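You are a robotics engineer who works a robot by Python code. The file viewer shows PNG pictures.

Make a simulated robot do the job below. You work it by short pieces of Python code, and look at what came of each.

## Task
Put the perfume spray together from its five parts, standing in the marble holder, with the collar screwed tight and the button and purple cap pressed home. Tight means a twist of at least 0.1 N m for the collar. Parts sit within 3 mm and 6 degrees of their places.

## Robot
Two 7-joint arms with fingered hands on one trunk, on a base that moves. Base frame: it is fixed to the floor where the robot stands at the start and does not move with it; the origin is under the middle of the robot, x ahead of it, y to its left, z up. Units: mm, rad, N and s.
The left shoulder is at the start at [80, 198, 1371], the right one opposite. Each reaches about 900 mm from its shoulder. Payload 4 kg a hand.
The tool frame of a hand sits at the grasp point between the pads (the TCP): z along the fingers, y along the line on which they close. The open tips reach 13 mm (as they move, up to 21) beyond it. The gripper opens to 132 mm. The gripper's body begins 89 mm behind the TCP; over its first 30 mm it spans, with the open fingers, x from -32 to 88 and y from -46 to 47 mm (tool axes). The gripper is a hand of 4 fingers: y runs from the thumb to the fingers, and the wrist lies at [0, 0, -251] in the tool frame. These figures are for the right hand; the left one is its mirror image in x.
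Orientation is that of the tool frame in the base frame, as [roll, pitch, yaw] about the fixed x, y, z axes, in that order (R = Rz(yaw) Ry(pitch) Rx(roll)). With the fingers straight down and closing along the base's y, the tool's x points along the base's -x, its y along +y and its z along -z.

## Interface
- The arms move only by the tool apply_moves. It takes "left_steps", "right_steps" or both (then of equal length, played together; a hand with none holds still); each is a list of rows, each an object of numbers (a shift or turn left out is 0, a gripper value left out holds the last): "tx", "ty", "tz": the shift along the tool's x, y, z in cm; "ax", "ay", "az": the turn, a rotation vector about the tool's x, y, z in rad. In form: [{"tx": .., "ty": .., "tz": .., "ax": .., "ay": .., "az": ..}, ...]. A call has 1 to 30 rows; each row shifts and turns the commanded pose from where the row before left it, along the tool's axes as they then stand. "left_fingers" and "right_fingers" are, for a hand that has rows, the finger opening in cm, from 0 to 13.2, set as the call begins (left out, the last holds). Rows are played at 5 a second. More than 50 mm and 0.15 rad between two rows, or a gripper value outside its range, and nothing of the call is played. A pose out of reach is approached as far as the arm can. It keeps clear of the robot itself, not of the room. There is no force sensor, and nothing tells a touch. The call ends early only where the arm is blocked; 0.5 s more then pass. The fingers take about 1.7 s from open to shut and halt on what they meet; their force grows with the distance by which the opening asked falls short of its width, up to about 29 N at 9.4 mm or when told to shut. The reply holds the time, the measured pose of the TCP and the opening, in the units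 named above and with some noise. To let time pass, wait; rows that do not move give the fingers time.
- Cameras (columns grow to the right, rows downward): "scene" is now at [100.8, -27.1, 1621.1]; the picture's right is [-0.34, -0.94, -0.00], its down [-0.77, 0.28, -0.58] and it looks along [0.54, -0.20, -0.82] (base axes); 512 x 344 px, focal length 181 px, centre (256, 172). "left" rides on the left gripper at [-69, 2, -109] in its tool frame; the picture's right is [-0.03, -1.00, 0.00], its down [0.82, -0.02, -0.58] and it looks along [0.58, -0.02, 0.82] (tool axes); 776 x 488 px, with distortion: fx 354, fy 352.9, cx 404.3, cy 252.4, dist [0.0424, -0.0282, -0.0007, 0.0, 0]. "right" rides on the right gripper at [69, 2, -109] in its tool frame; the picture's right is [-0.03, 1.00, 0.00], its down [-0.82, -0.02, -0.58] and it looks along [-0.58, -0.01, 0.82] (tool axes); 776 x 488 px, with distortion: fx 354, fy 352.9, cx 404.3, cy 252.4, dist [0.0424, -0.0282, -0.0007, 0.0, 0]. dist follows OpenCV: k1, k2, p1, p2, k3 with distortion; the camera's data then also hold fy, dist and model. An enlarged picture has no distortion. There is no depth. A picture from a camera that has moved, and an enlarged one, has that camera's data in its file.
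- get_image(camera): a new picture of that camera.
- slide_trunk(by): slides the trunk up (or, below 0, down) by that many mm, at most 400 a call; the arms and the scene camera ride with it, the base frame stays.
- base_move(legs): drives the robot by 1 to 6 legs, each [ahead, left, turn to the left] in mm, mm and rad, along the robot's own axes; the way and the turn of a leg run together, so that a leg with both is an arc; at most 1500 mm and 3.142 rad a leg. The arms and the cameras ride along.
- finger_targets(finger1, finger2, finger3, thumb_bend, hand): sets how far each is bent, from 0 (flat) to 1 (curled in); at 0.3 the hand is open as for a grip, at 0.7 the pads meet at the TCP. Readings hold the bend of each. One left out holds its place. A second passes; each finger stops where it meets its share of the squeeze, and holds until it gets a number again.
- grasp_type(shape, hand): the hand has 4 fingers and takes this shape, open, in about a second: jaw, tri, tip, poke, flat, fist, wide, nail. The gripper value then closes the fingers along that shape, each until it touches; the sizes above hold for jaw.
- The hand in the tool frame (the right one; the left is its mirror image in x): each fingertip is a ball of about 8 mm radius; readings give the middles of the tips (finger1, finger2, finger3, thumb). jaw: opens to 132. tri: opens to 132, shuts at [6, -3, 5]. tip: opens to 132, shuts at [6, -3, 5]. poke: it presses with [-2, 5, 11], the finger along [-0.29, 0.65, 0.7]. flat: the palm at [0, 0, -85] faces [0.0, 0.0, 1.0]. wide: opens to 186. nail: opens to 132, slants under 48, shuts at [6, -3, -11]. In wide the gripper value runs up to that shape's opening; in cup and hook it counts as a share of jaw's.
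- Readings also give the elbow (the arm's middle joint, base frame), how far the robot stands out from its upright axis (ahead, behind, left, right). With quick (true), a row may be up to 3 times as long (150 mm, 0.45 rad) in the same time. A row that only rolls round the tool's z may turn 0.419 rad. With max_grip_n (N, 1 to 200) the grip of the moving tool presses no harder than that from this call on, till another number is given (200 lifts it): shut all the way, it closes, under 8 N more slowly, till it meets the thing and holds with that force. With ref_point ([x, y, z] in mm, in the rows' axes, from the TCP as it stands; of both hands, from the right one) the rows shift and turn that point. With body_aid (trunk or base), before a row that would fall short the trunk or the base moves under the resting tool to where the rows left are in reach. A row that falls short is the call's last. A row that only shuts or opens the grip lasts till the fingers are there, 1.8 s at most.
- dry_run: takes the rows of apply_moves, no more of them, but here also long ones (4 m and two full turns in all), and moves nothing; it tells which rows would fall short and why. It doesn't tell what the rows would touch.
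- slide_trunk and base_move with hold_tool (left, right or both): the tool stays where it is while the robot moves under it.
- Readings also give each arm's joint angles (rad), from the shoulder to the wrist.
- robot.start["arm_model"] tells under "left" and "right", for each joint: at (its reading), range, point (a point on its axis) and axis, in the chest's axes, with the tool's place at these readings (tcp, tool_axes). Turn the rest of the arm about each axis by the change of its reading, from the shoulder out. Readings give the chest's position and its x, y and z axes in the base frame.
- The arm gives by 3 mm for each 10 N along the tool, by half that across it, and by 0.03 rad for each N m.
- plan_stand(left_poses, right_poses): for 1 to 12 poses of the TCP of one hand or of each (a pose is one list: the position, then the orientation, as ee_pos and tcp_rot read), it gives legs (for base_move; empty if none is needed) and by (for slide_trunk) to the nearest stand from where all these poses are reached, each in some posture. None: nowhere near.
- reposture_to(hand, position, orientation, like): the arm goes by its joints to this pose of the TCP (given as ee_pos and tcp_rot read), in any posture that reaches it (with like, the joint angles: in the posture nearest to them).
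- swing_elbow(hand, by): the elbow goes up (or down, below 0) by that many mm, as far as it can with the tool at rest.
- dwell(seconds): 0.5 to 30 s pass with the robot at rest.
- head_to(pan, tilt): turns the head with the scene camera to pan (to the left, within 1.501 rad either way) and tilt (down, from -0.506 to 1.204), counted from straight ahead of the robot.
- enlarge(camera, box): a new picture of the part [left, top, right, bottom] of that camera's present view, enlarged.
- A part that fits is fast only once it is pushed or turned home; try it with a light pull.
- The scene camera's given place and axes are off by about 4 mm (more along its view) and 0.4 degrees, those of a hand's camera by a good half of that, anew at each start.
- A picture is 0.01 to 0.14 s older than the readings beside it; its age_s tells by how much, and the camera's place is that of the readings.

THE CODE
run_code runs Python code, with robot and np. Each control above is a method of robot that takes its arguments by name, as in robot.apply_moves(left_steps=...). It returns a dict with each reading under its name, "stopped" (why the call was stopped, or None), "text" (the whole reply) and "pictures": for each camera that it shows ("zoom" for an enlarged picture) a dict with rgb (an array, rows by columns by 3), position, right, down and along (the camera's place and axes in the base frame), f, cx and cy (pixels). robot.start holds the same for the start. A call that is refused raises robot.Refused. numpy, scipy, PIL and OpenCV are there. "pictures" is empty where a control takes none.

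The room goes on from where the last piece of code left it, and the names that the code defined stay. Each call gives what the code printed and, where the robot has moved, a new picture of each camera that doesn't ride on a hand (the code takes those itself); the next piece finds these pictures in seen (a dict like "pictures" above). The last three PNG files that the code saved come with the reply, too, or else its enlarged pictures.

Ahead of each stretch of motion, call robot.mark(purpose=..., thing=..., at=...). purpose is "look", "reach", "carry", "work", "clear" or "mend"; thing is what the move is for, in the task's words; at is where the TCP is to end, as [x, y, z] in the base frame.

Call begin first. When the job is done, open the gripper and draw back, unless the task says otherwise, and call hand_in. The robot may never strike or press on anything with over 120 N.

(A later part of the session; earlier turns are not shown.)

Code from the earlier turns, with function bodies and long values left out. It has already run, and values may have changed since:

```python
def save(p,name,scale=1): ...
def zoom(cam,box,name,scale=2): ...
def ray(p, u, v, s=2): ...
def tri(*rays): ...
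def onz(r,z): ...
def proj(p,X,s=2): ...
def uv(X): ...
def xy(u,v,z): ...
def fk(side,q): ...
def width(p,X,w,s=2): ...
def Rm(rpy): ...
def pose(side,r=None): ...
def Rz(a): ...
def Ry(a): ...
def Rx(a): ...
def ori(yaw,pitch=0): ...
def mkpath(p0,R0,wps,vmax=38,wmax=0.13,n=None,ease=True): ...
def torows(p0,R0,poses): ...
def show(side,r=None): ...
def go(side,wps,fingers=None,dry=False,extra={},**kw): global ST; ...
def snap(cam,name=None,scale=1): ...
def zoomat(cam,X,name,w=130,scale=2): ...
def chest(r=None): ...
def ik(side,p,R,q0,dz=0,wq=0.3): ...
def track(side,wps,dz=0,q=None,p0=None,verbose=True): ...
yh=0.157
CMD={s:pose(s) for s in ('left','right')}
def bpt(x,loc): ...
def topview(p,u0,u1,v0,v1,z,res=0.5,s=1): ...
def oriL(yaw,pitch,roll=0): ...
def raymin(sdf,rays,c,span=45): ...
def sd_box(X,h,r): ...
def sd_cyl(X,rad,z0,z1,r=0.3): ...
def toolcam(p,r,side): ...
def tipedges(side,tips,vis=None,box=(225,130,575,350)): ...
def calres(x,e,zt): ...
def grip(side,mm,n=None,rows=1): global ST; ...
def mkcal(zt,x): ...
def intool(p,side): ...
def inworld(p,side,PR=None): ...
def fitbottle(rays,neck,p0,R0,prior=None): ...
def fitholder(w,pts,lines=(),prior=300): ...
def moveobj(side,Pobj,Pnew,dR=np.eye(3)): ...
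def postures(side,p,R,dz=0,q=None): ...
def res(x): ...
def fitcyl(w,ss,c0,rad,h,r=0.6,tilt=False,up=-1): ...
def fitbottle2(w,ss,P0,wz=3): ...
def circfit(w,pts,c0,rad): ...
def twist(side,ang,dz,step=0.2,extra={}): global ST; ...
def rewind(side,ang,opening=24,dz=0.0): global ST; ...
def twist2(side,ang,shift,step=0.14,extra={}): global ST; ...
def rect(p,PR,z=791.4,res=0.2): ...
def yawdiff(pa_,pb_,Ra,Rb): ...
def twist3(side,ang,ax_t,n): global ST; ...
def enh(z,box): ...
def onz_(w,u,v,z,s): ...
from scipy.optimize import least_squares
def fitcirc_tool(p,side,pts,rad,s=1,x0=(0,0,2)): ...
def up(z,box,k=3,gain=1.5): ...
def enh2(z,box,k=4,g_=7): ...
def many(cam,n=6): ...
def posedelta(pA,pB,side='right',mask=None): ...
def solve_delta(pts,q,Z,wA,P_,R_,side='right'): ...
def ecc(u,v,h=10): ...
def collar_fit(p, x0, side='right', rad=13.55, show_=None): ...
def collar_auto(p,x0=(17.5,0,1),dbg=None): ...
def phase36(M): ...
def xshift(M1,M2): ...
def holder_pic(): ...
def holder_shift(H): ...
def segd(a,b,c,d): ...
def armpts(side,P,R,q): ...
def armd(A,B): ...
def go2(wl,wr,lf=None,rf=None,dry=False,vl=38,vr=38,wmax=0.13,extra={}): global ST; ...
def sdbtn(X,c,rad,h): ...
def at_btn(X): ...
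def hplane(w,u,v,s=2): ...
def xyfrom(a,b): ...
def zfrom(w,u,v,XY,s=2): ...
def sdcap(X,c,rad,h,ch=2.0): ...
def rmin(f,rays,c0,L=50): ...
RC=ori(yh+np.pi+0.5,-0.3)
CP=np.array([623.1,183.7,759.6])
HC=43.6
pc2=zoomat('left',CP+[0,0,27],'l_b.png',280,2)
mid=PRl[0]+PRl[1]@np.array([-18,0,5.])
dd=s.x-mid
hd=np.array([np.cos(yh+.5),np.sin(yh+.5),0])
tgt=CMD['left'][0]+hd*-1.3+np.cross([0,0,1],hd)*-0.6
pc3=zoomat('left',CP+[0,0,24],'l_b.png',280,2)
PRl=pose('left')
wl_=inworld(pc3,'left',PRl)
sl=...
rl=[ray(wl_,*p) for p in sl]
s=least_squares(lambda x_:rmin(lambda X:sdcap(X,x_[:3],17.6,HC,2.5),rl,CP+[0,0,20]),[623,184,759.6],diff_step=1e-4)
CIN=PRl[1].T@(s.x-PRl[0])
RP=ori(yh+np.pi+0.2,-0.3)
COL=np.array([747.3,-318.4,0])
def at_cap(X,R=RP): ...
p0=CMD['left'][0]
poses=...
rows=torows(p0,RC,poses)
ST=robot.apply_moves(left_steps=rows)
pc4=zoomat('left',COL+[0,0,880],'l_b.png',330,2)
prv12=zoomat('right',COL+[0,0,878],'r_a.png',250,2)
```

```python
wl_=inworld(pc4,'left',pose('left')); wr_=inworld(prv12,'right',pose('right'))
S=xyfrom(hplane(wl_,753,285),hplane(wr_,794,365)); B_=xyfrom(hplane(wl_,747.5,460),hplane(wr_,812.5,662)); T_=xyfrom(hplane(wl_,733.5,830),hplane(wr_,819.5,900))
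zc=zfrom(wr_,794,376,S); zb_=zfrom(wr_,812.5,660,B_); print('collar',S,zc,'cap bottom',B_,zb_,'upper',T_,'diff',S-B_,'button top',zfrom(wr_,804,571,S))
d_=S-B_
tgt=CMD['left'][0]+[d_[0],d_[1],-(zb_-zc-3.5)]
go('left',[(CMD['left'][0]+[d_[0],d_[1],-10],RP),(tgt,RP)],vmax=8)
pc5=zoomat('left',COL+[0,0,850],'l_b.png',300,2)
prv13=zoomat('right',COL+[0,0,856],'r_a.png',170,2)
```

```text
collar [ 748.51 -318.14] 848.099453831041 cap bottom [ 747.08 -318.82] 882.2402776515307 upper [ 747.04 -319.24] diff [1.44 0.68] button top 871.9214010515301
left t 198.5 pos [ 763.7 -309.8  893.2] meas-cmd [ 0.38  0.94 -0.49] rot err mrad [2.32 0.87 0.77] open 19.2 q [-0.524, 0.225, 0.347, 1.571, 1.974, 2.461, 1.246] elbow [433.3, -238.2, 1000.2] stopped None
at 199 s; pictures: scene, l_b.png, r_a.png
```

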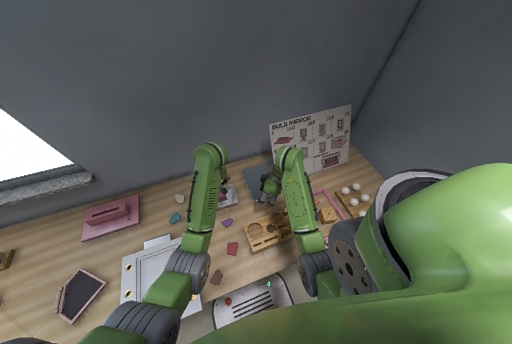

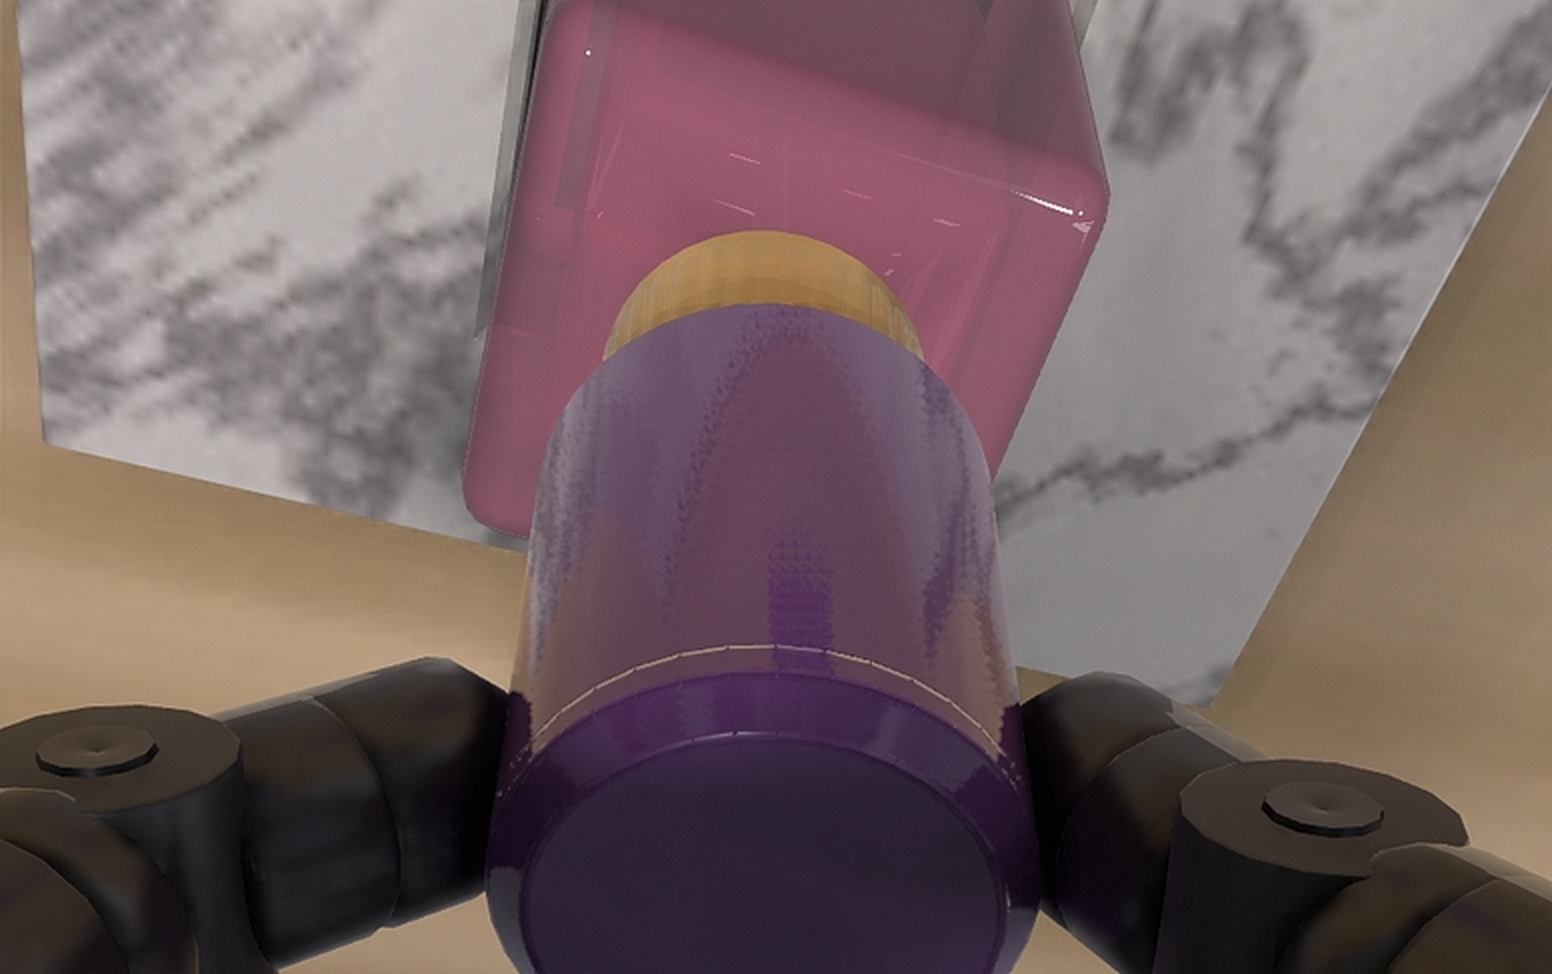

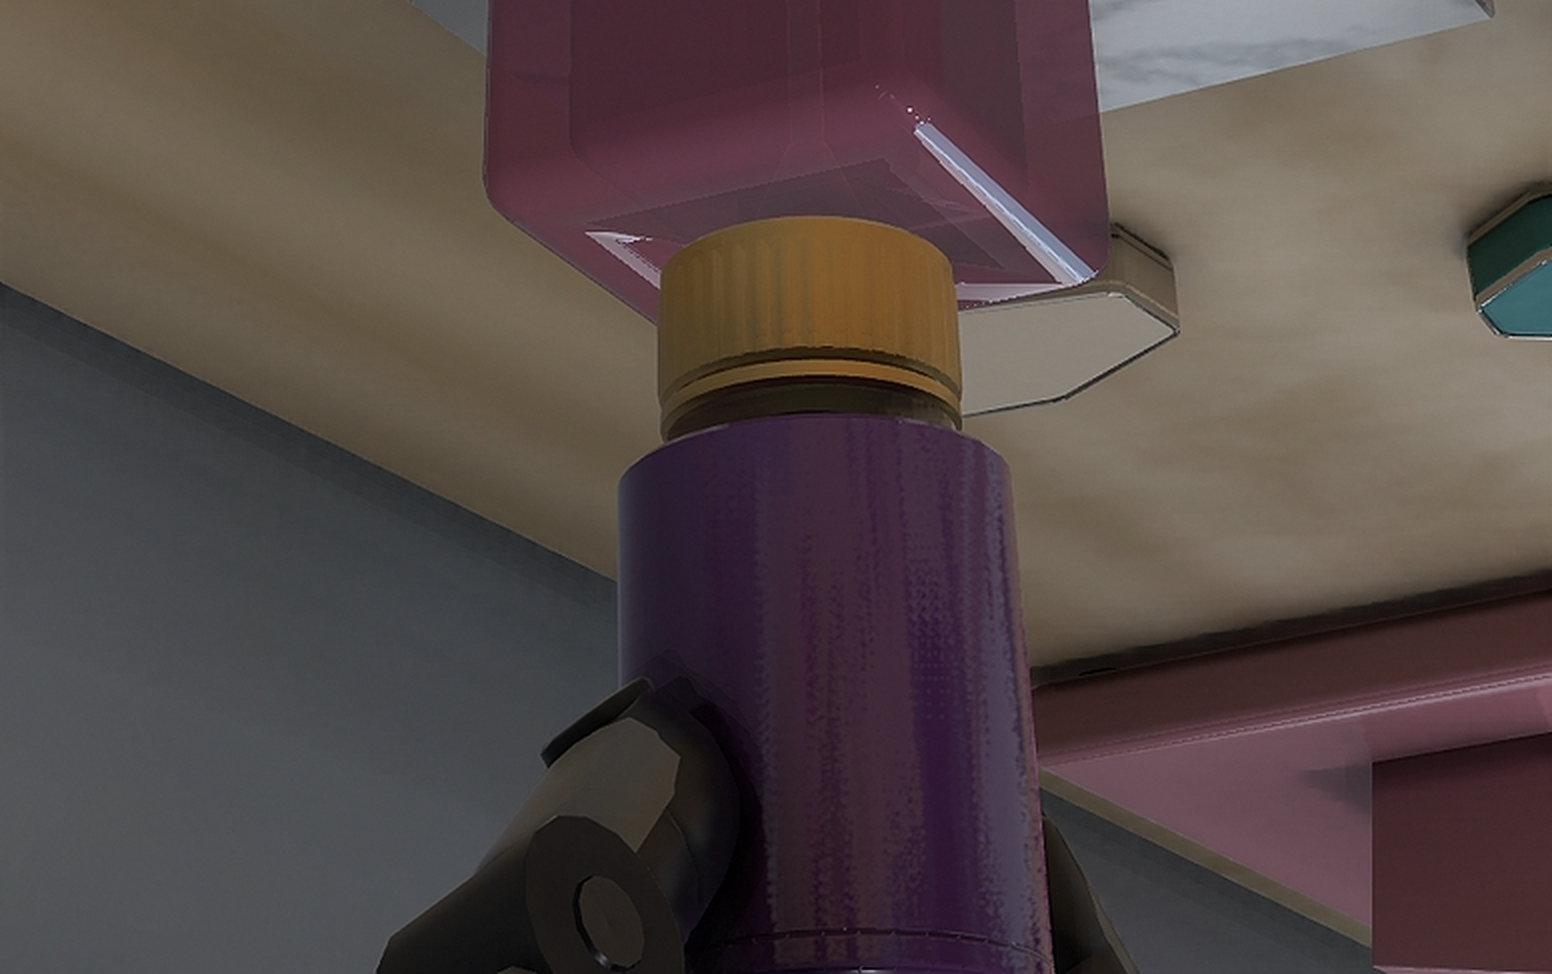

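```python
tgt=CMD['left'][0]+[0.1,-0.3,-15]
robot.mark(purpose='work',thing='purple cap',at=[float(t) for t in tgt+[0,0,-5]])
go('left',[(tgt,RP)],vmax=2.6,fingers=0,extra={'max_grip_n':24})
print(ST['left_fingertips'])
pc6=zoomat('left',COL+[0,0,845],'l_b.png',300,2)
prv14=zoomat('right',COL+[0,0,856],'r_a.png',170,2)
```

```text
left t 200.2 pos [ 762.4 -311.5  877.9] meas-cmd [-1.02 -0.46 -0.79] rot err mrad [2.32 0.87 0.77] open 18.9 q [-0.524, 0.23, 0.304, 1.571, 2.03, 2.388, 1.309] elbow [428.5, -236.5, 992.4] stopped None
[[-17.7, 23.2, 4.2], [17.8, 6.0, 3.9], [17.8, -4.3, 3.4], [-17.5, -21.5, 5.4]]
at 200 s; pictures: scene, l_b.png, r_a.png
```

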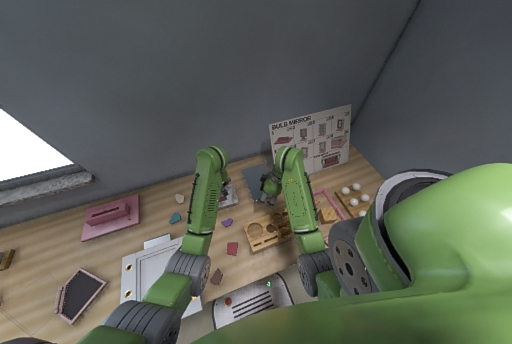

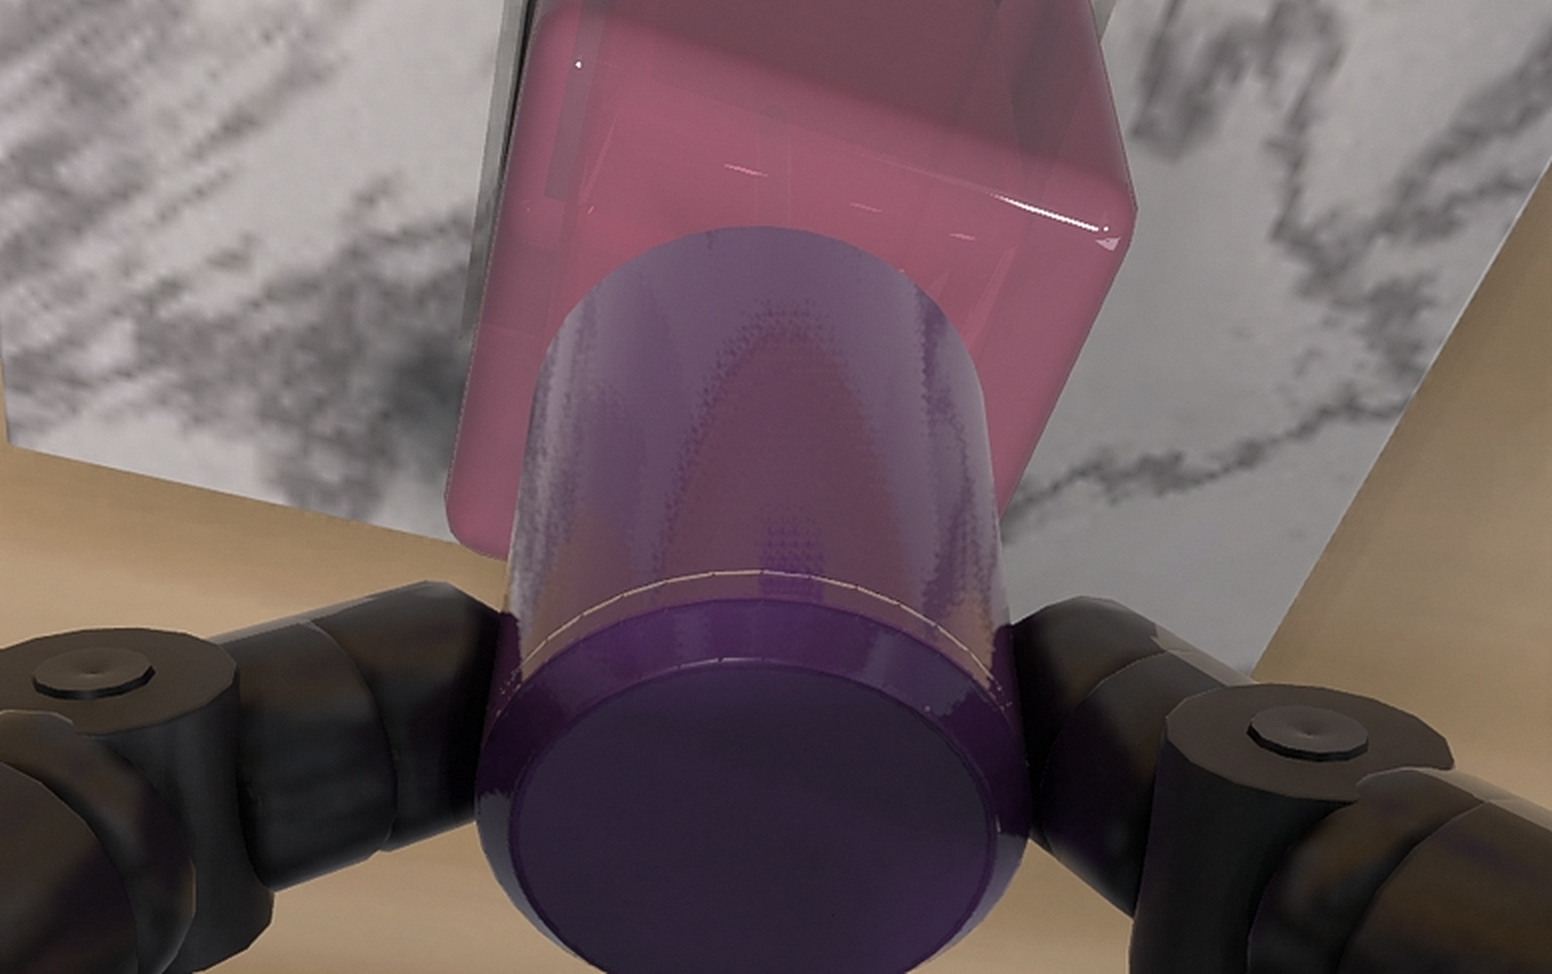

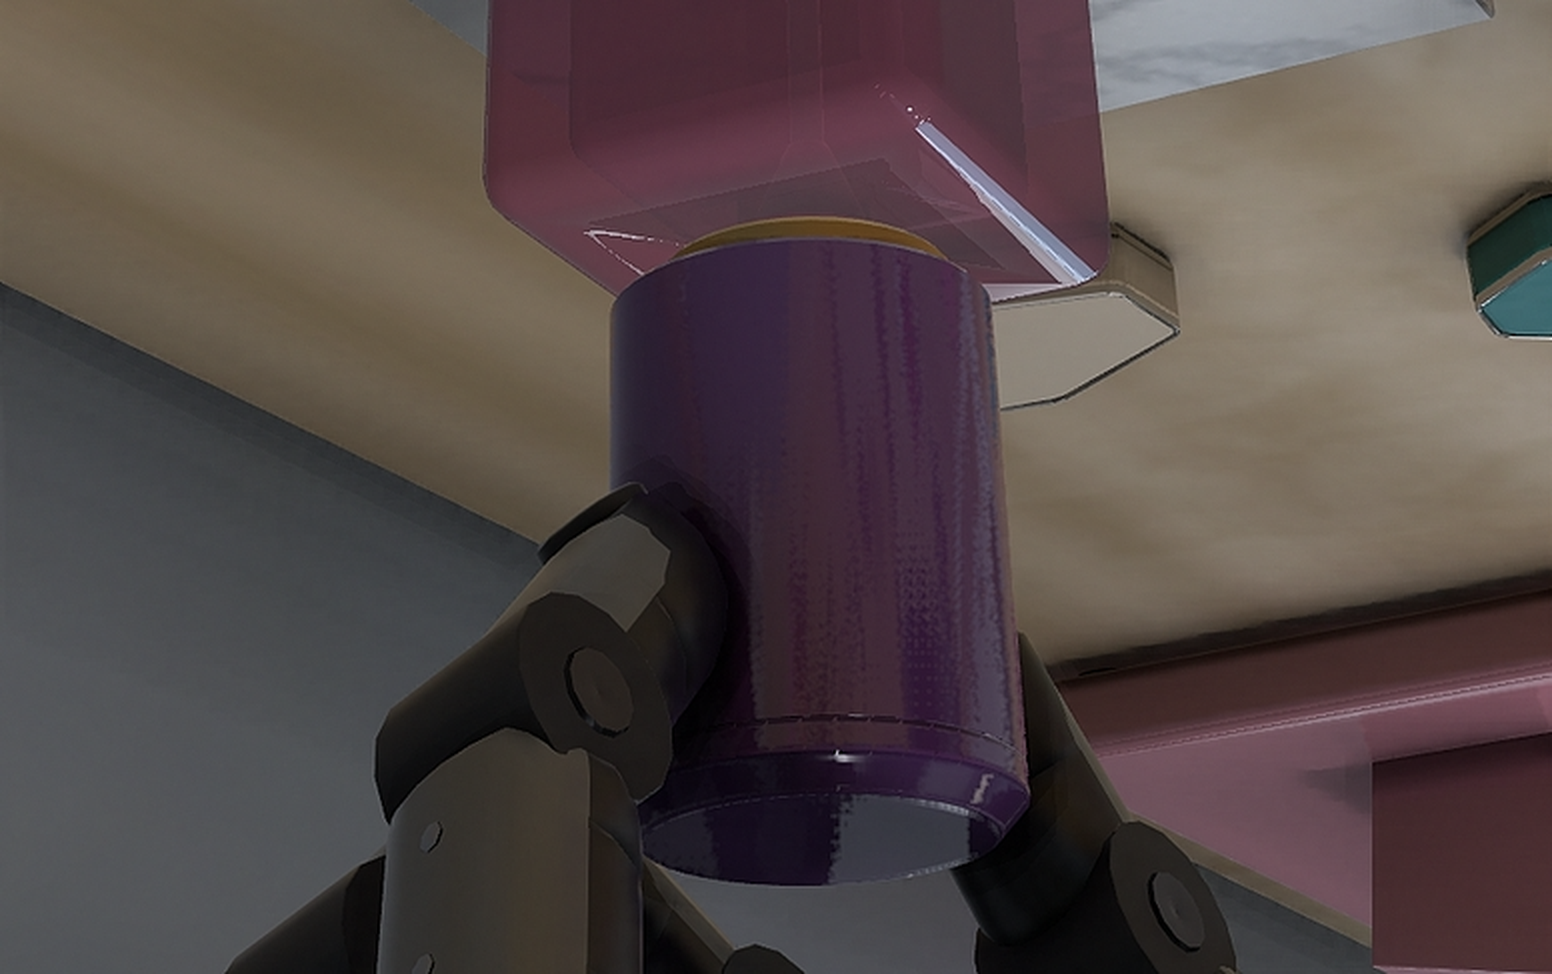

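```python
tgt=CMD['left'][0]+[-0.4,0.15,-8.5]
go('left',[(tgt,RP)],vmax=1.8)
print(ST['left_fingertips'])
pc7=zoomat('left',COL+[0,0,845],'l_b.png',300,2)
prv15=zoomat('right',COL+[0,0,856],'r_a.png',170,2)
```

```text
left t 201.7 pos [ 763.9 -310.8  874.7] meas-cmd [0.88 0.09 4.51] rot err mrad [0.53 0.2  2.18] open 18.8 q [-0.522, 0.23, 0.293, 1.573, 2.049, 2.365, 1.326] elbow [428.1, -235.8, 992.1] stopped None
[[-17.7, 23.2, 4.2], [17.8, 6.0, 3.9], [17.8, -4.3, 3.4], [-17.5, -21.5, 5.4]]
at 202 s; pictures: scene, l_b.png, r_a.png
```

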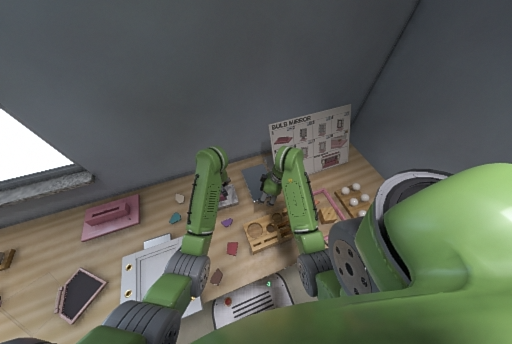

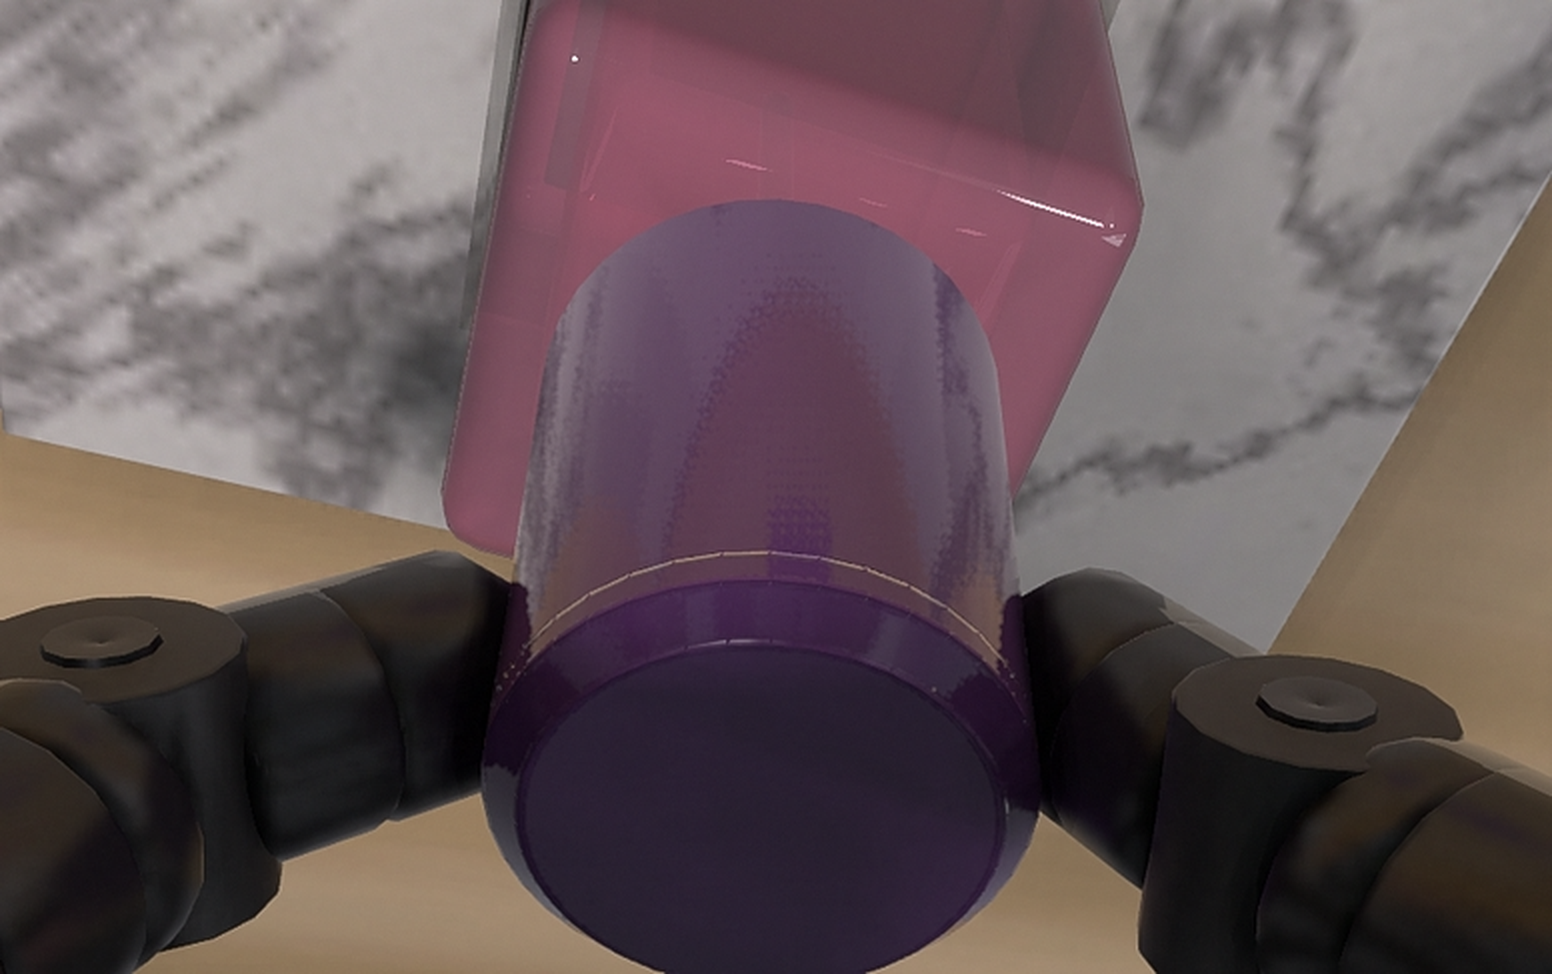

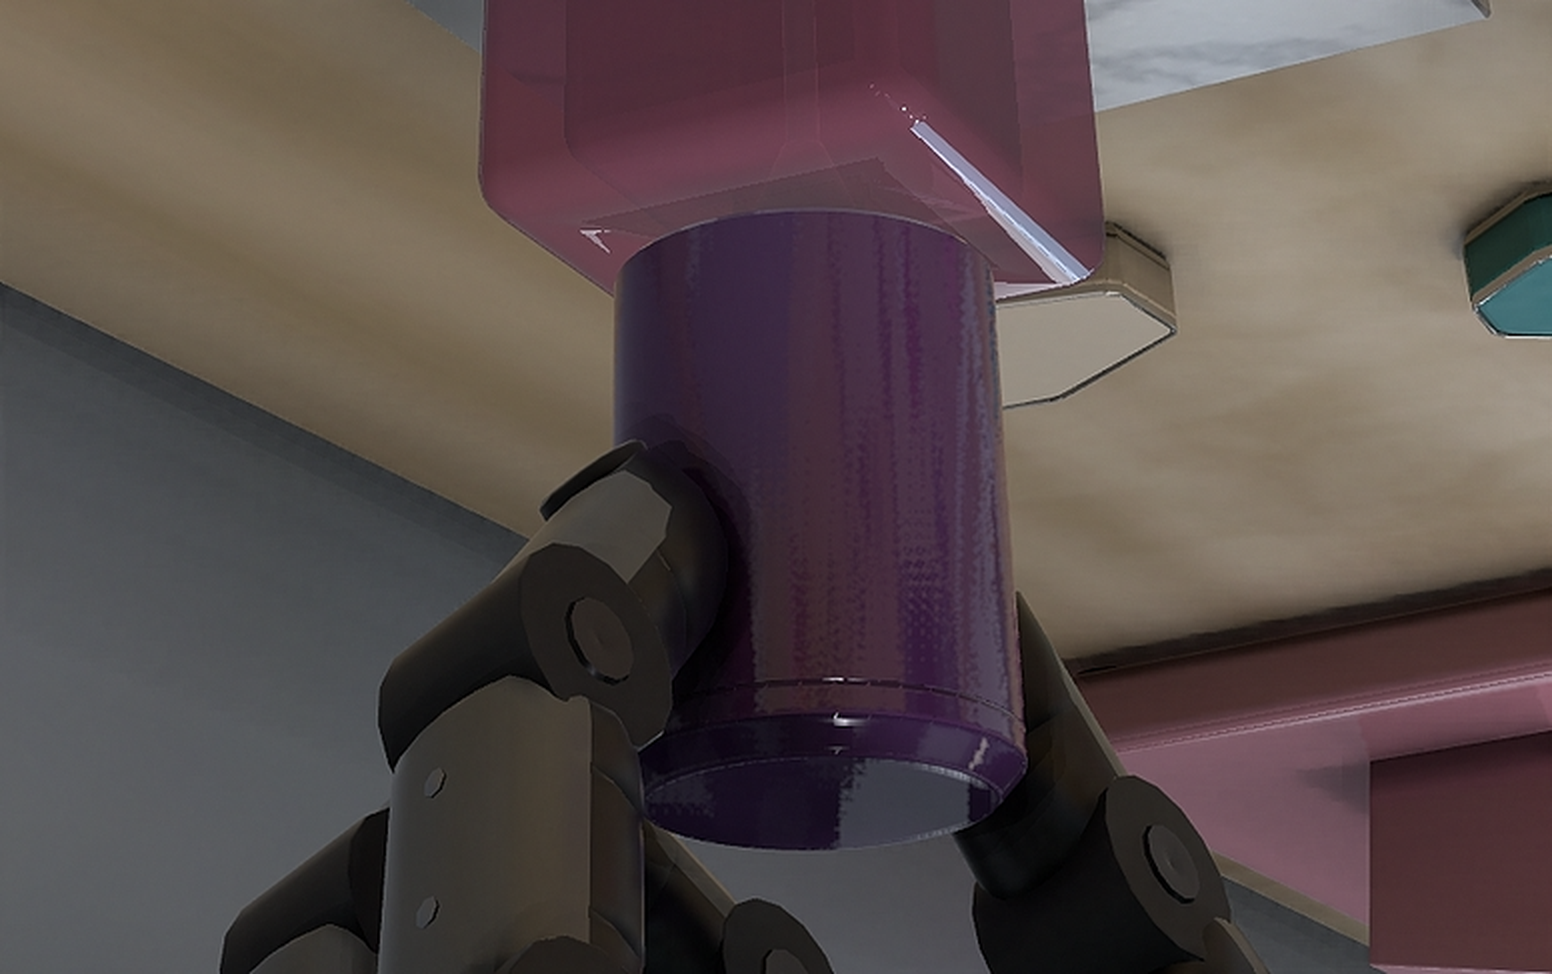

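```python
tgt=CMD['left'][0]+[0,0,7.3]
go('left',[(tgt,RP)],vmax=2.5)
prv16=zoomat('right',COL+[0,0,856],'r_a.png',170,2)
```

```text
left t 202.9 pos [ 762.9 -311.1  875.8] meas-cmd [-0.12 -0.21 -1.69] rot err mrad [2.32 0.87 0.77] open 18.8 q [-0.524, 0.227, 0.302, 1.574, 2.035, 2.384, 1.312] elbow [430.6, -236.9, 993.5] stopped None
at 203 s; pictures: scene, r_a.png
```

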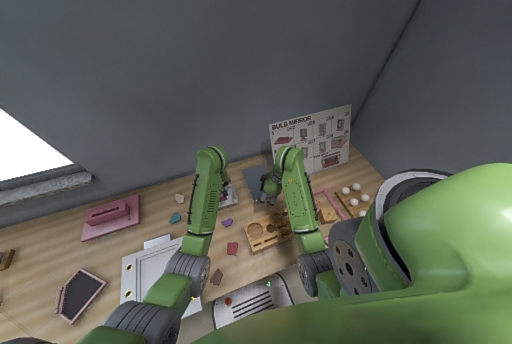

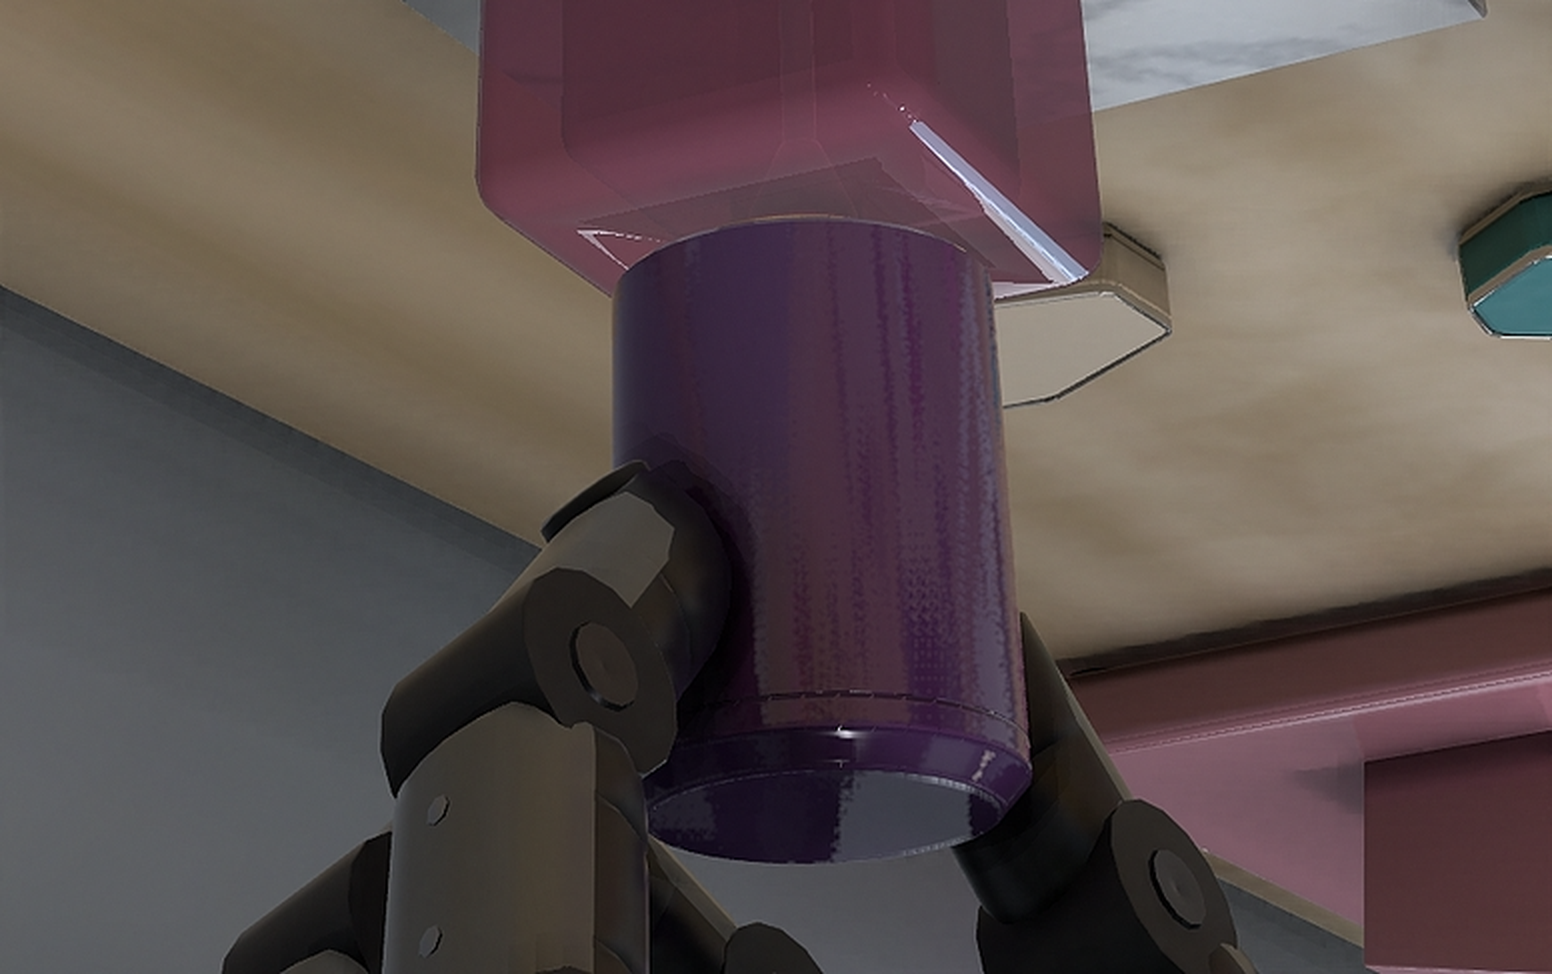

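```python
tgt=CMD['left'][0]+[0,0,1.5]
go('left',[(tgt,RP)],vmax=2.5)
prv17=zoomat('right',COL+[0,0,856],'r_a.png',170,2)
```

```text
left t 203.4 pos [ 763.1 -311.3  877.5] meas-cmd [ 0.08 -0.41 -1.49] rot err mrad [2.32 0.87 0.77] open 18.8 q [-0.525, 0.227, 0.305, 1.574, 2.03, 2.389, 1.309] elbow [430.6, -236.9, 993.5] stopped None
at 203 s; pictures: scene, r_a.png
```

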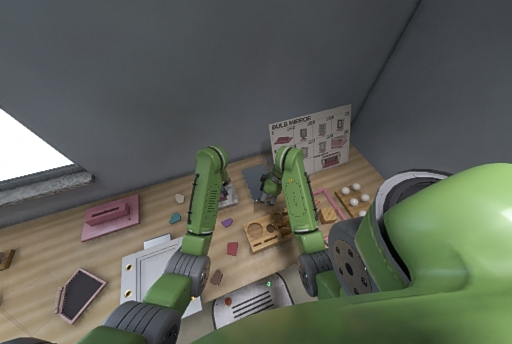

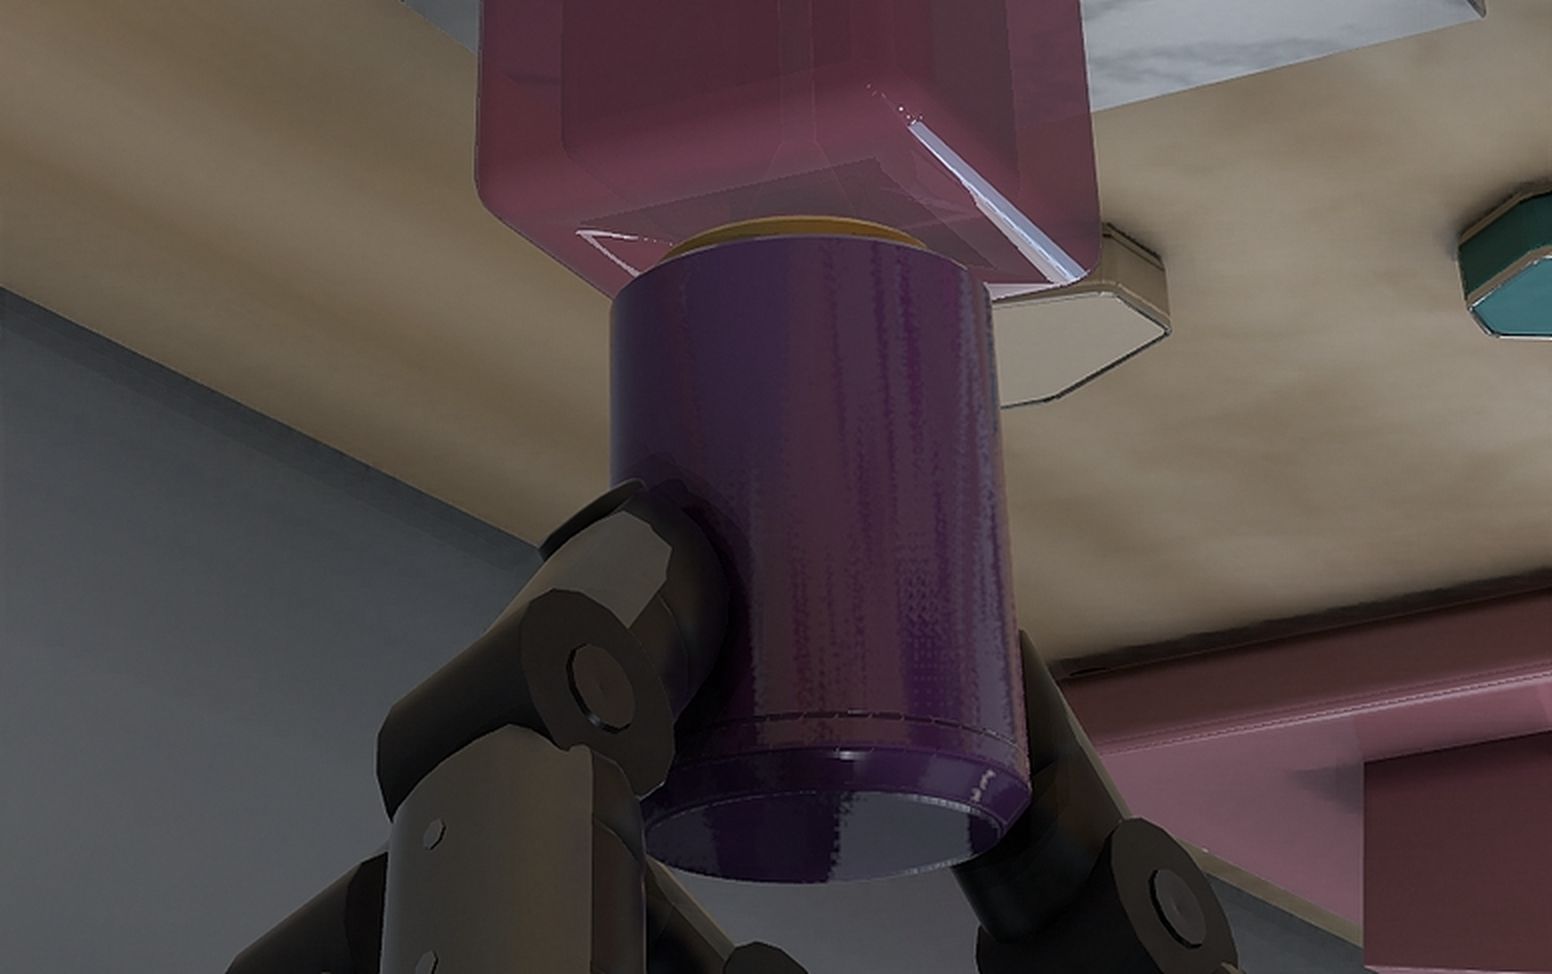

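```python
tgt=CMD['left'][0]+[0.2,0,-13.0]
go('left',[(tgt,RP)],vmax=2.2,fingers=0,extra={'max_grip_n':29})
print(ST['left_fingertips'])
prv18=zoomat('right',COL+[0,0,856],'r_a.png',170,2)
```

```text
left t 205.2 pos [ 762.5 -311.7  874. ] meas-cmd [-0.72 -0.81  8.01] rot err mrad [-1.97 -1.8   1.23] open 19.6 q [-0.522, 0.229, 0.29, 1.574, 2.056, 2.358, 1.333] elbow [428.1, -236.0, 993.1] stopped None
[[-17.7, 23.2, 4.2], [17.8, 6.0, 3.9], [18.2, -3.7, 4.0], [-18.0, -20.3, 3.6]]
at 205 s; pictures: scene, r_a.png
```

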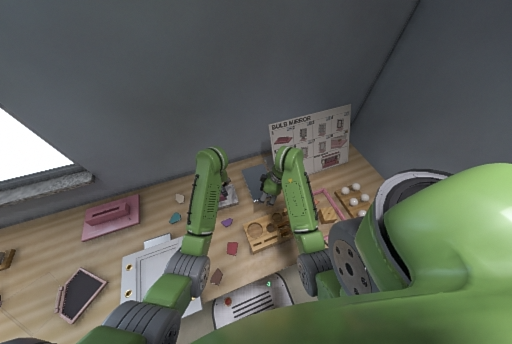

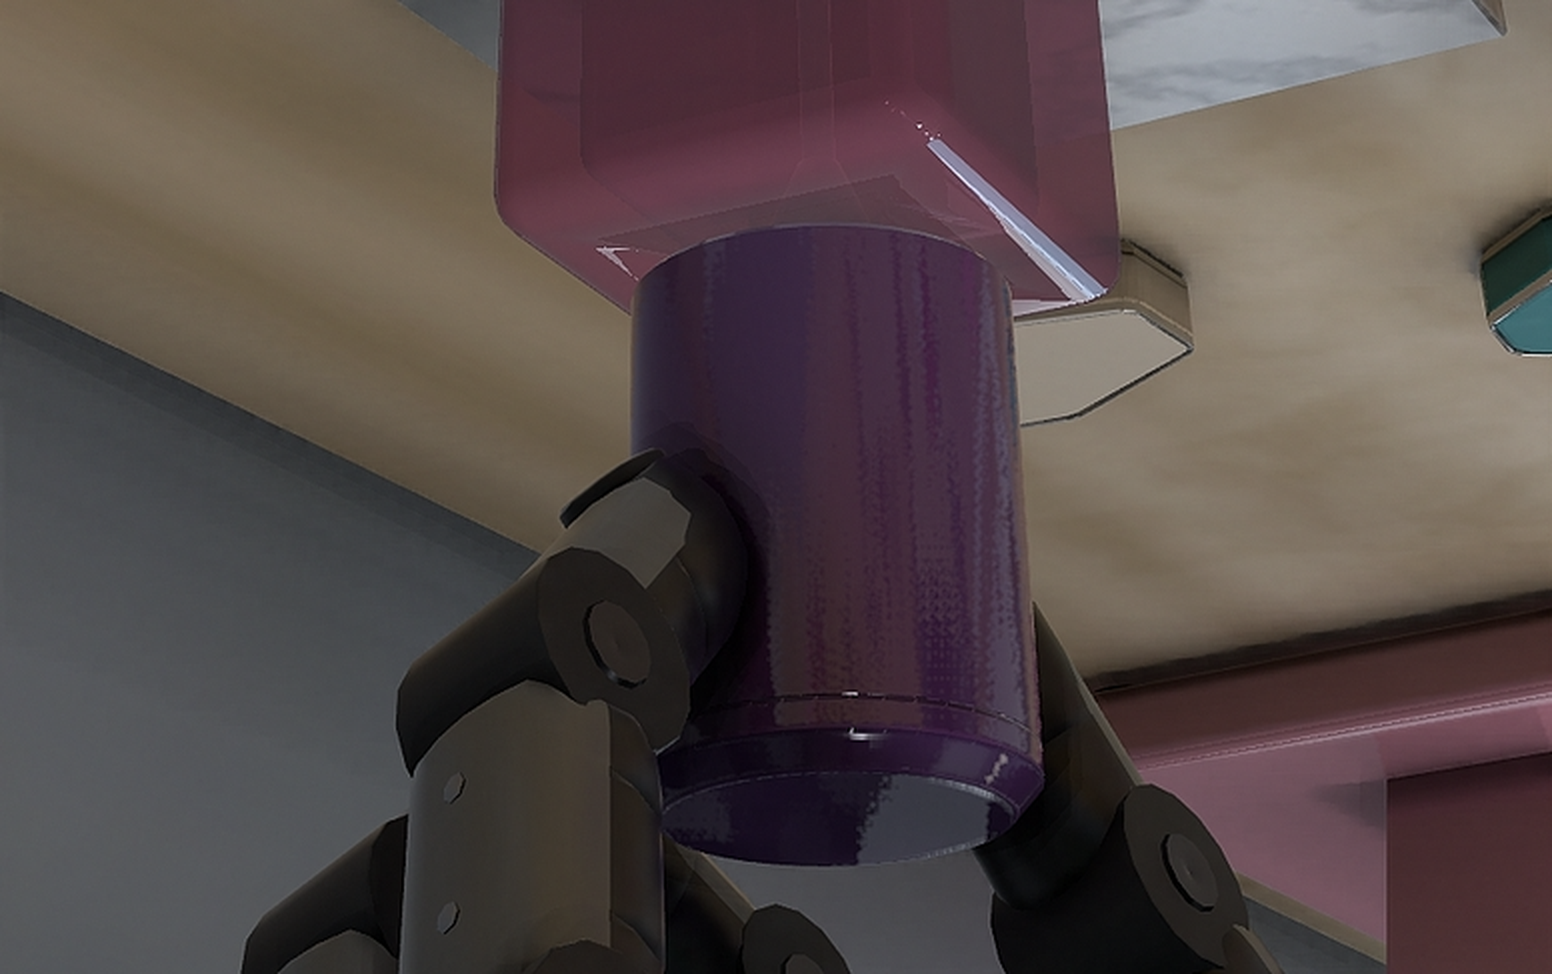

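```python
RBOX=[312,325,482,432]
pr_=snap('right'); print(proj(pr_,COL+[0,0,856],1))
c=proj(pr_,COL+[0,0,850],1); RBOX=[int(c[0]-65),int(c[1]-41),int(c[0]-65)+130,int(c[1]-41)+82]
za_=zoom('right',RBOX,'r_a.png',2)
tgt=CMD['left'][0]+[0,0,-4.0]
go('left',[(tgt,RP)],vmax=1.5)
print(ST['left_fingertips'])
zb_=zoom('right',RBOX,'r_b.png',2)
```

```text
[410.6 395.3]
left t 206.4 pos [ 763.4 -310.8  872.7] meas-cmd [ 0.18  0.09 10.71] rot err mrad [-3.76 -2.47  0.64] open 20.0 q [-0.52, 0.234, 0.283, 1.569, 2.066, 2.347, 1.34] elbow [426.9, -234.6, 993.0] stopped None
[[-17.9, 22.1, 4.4], [17.8, 6.0, 3.9], [18.2, -3.7, 4.0], [-18.0, -20.3, 3.6]]
at 206 s; pictures: scene, r_a.png, r_b.png
```

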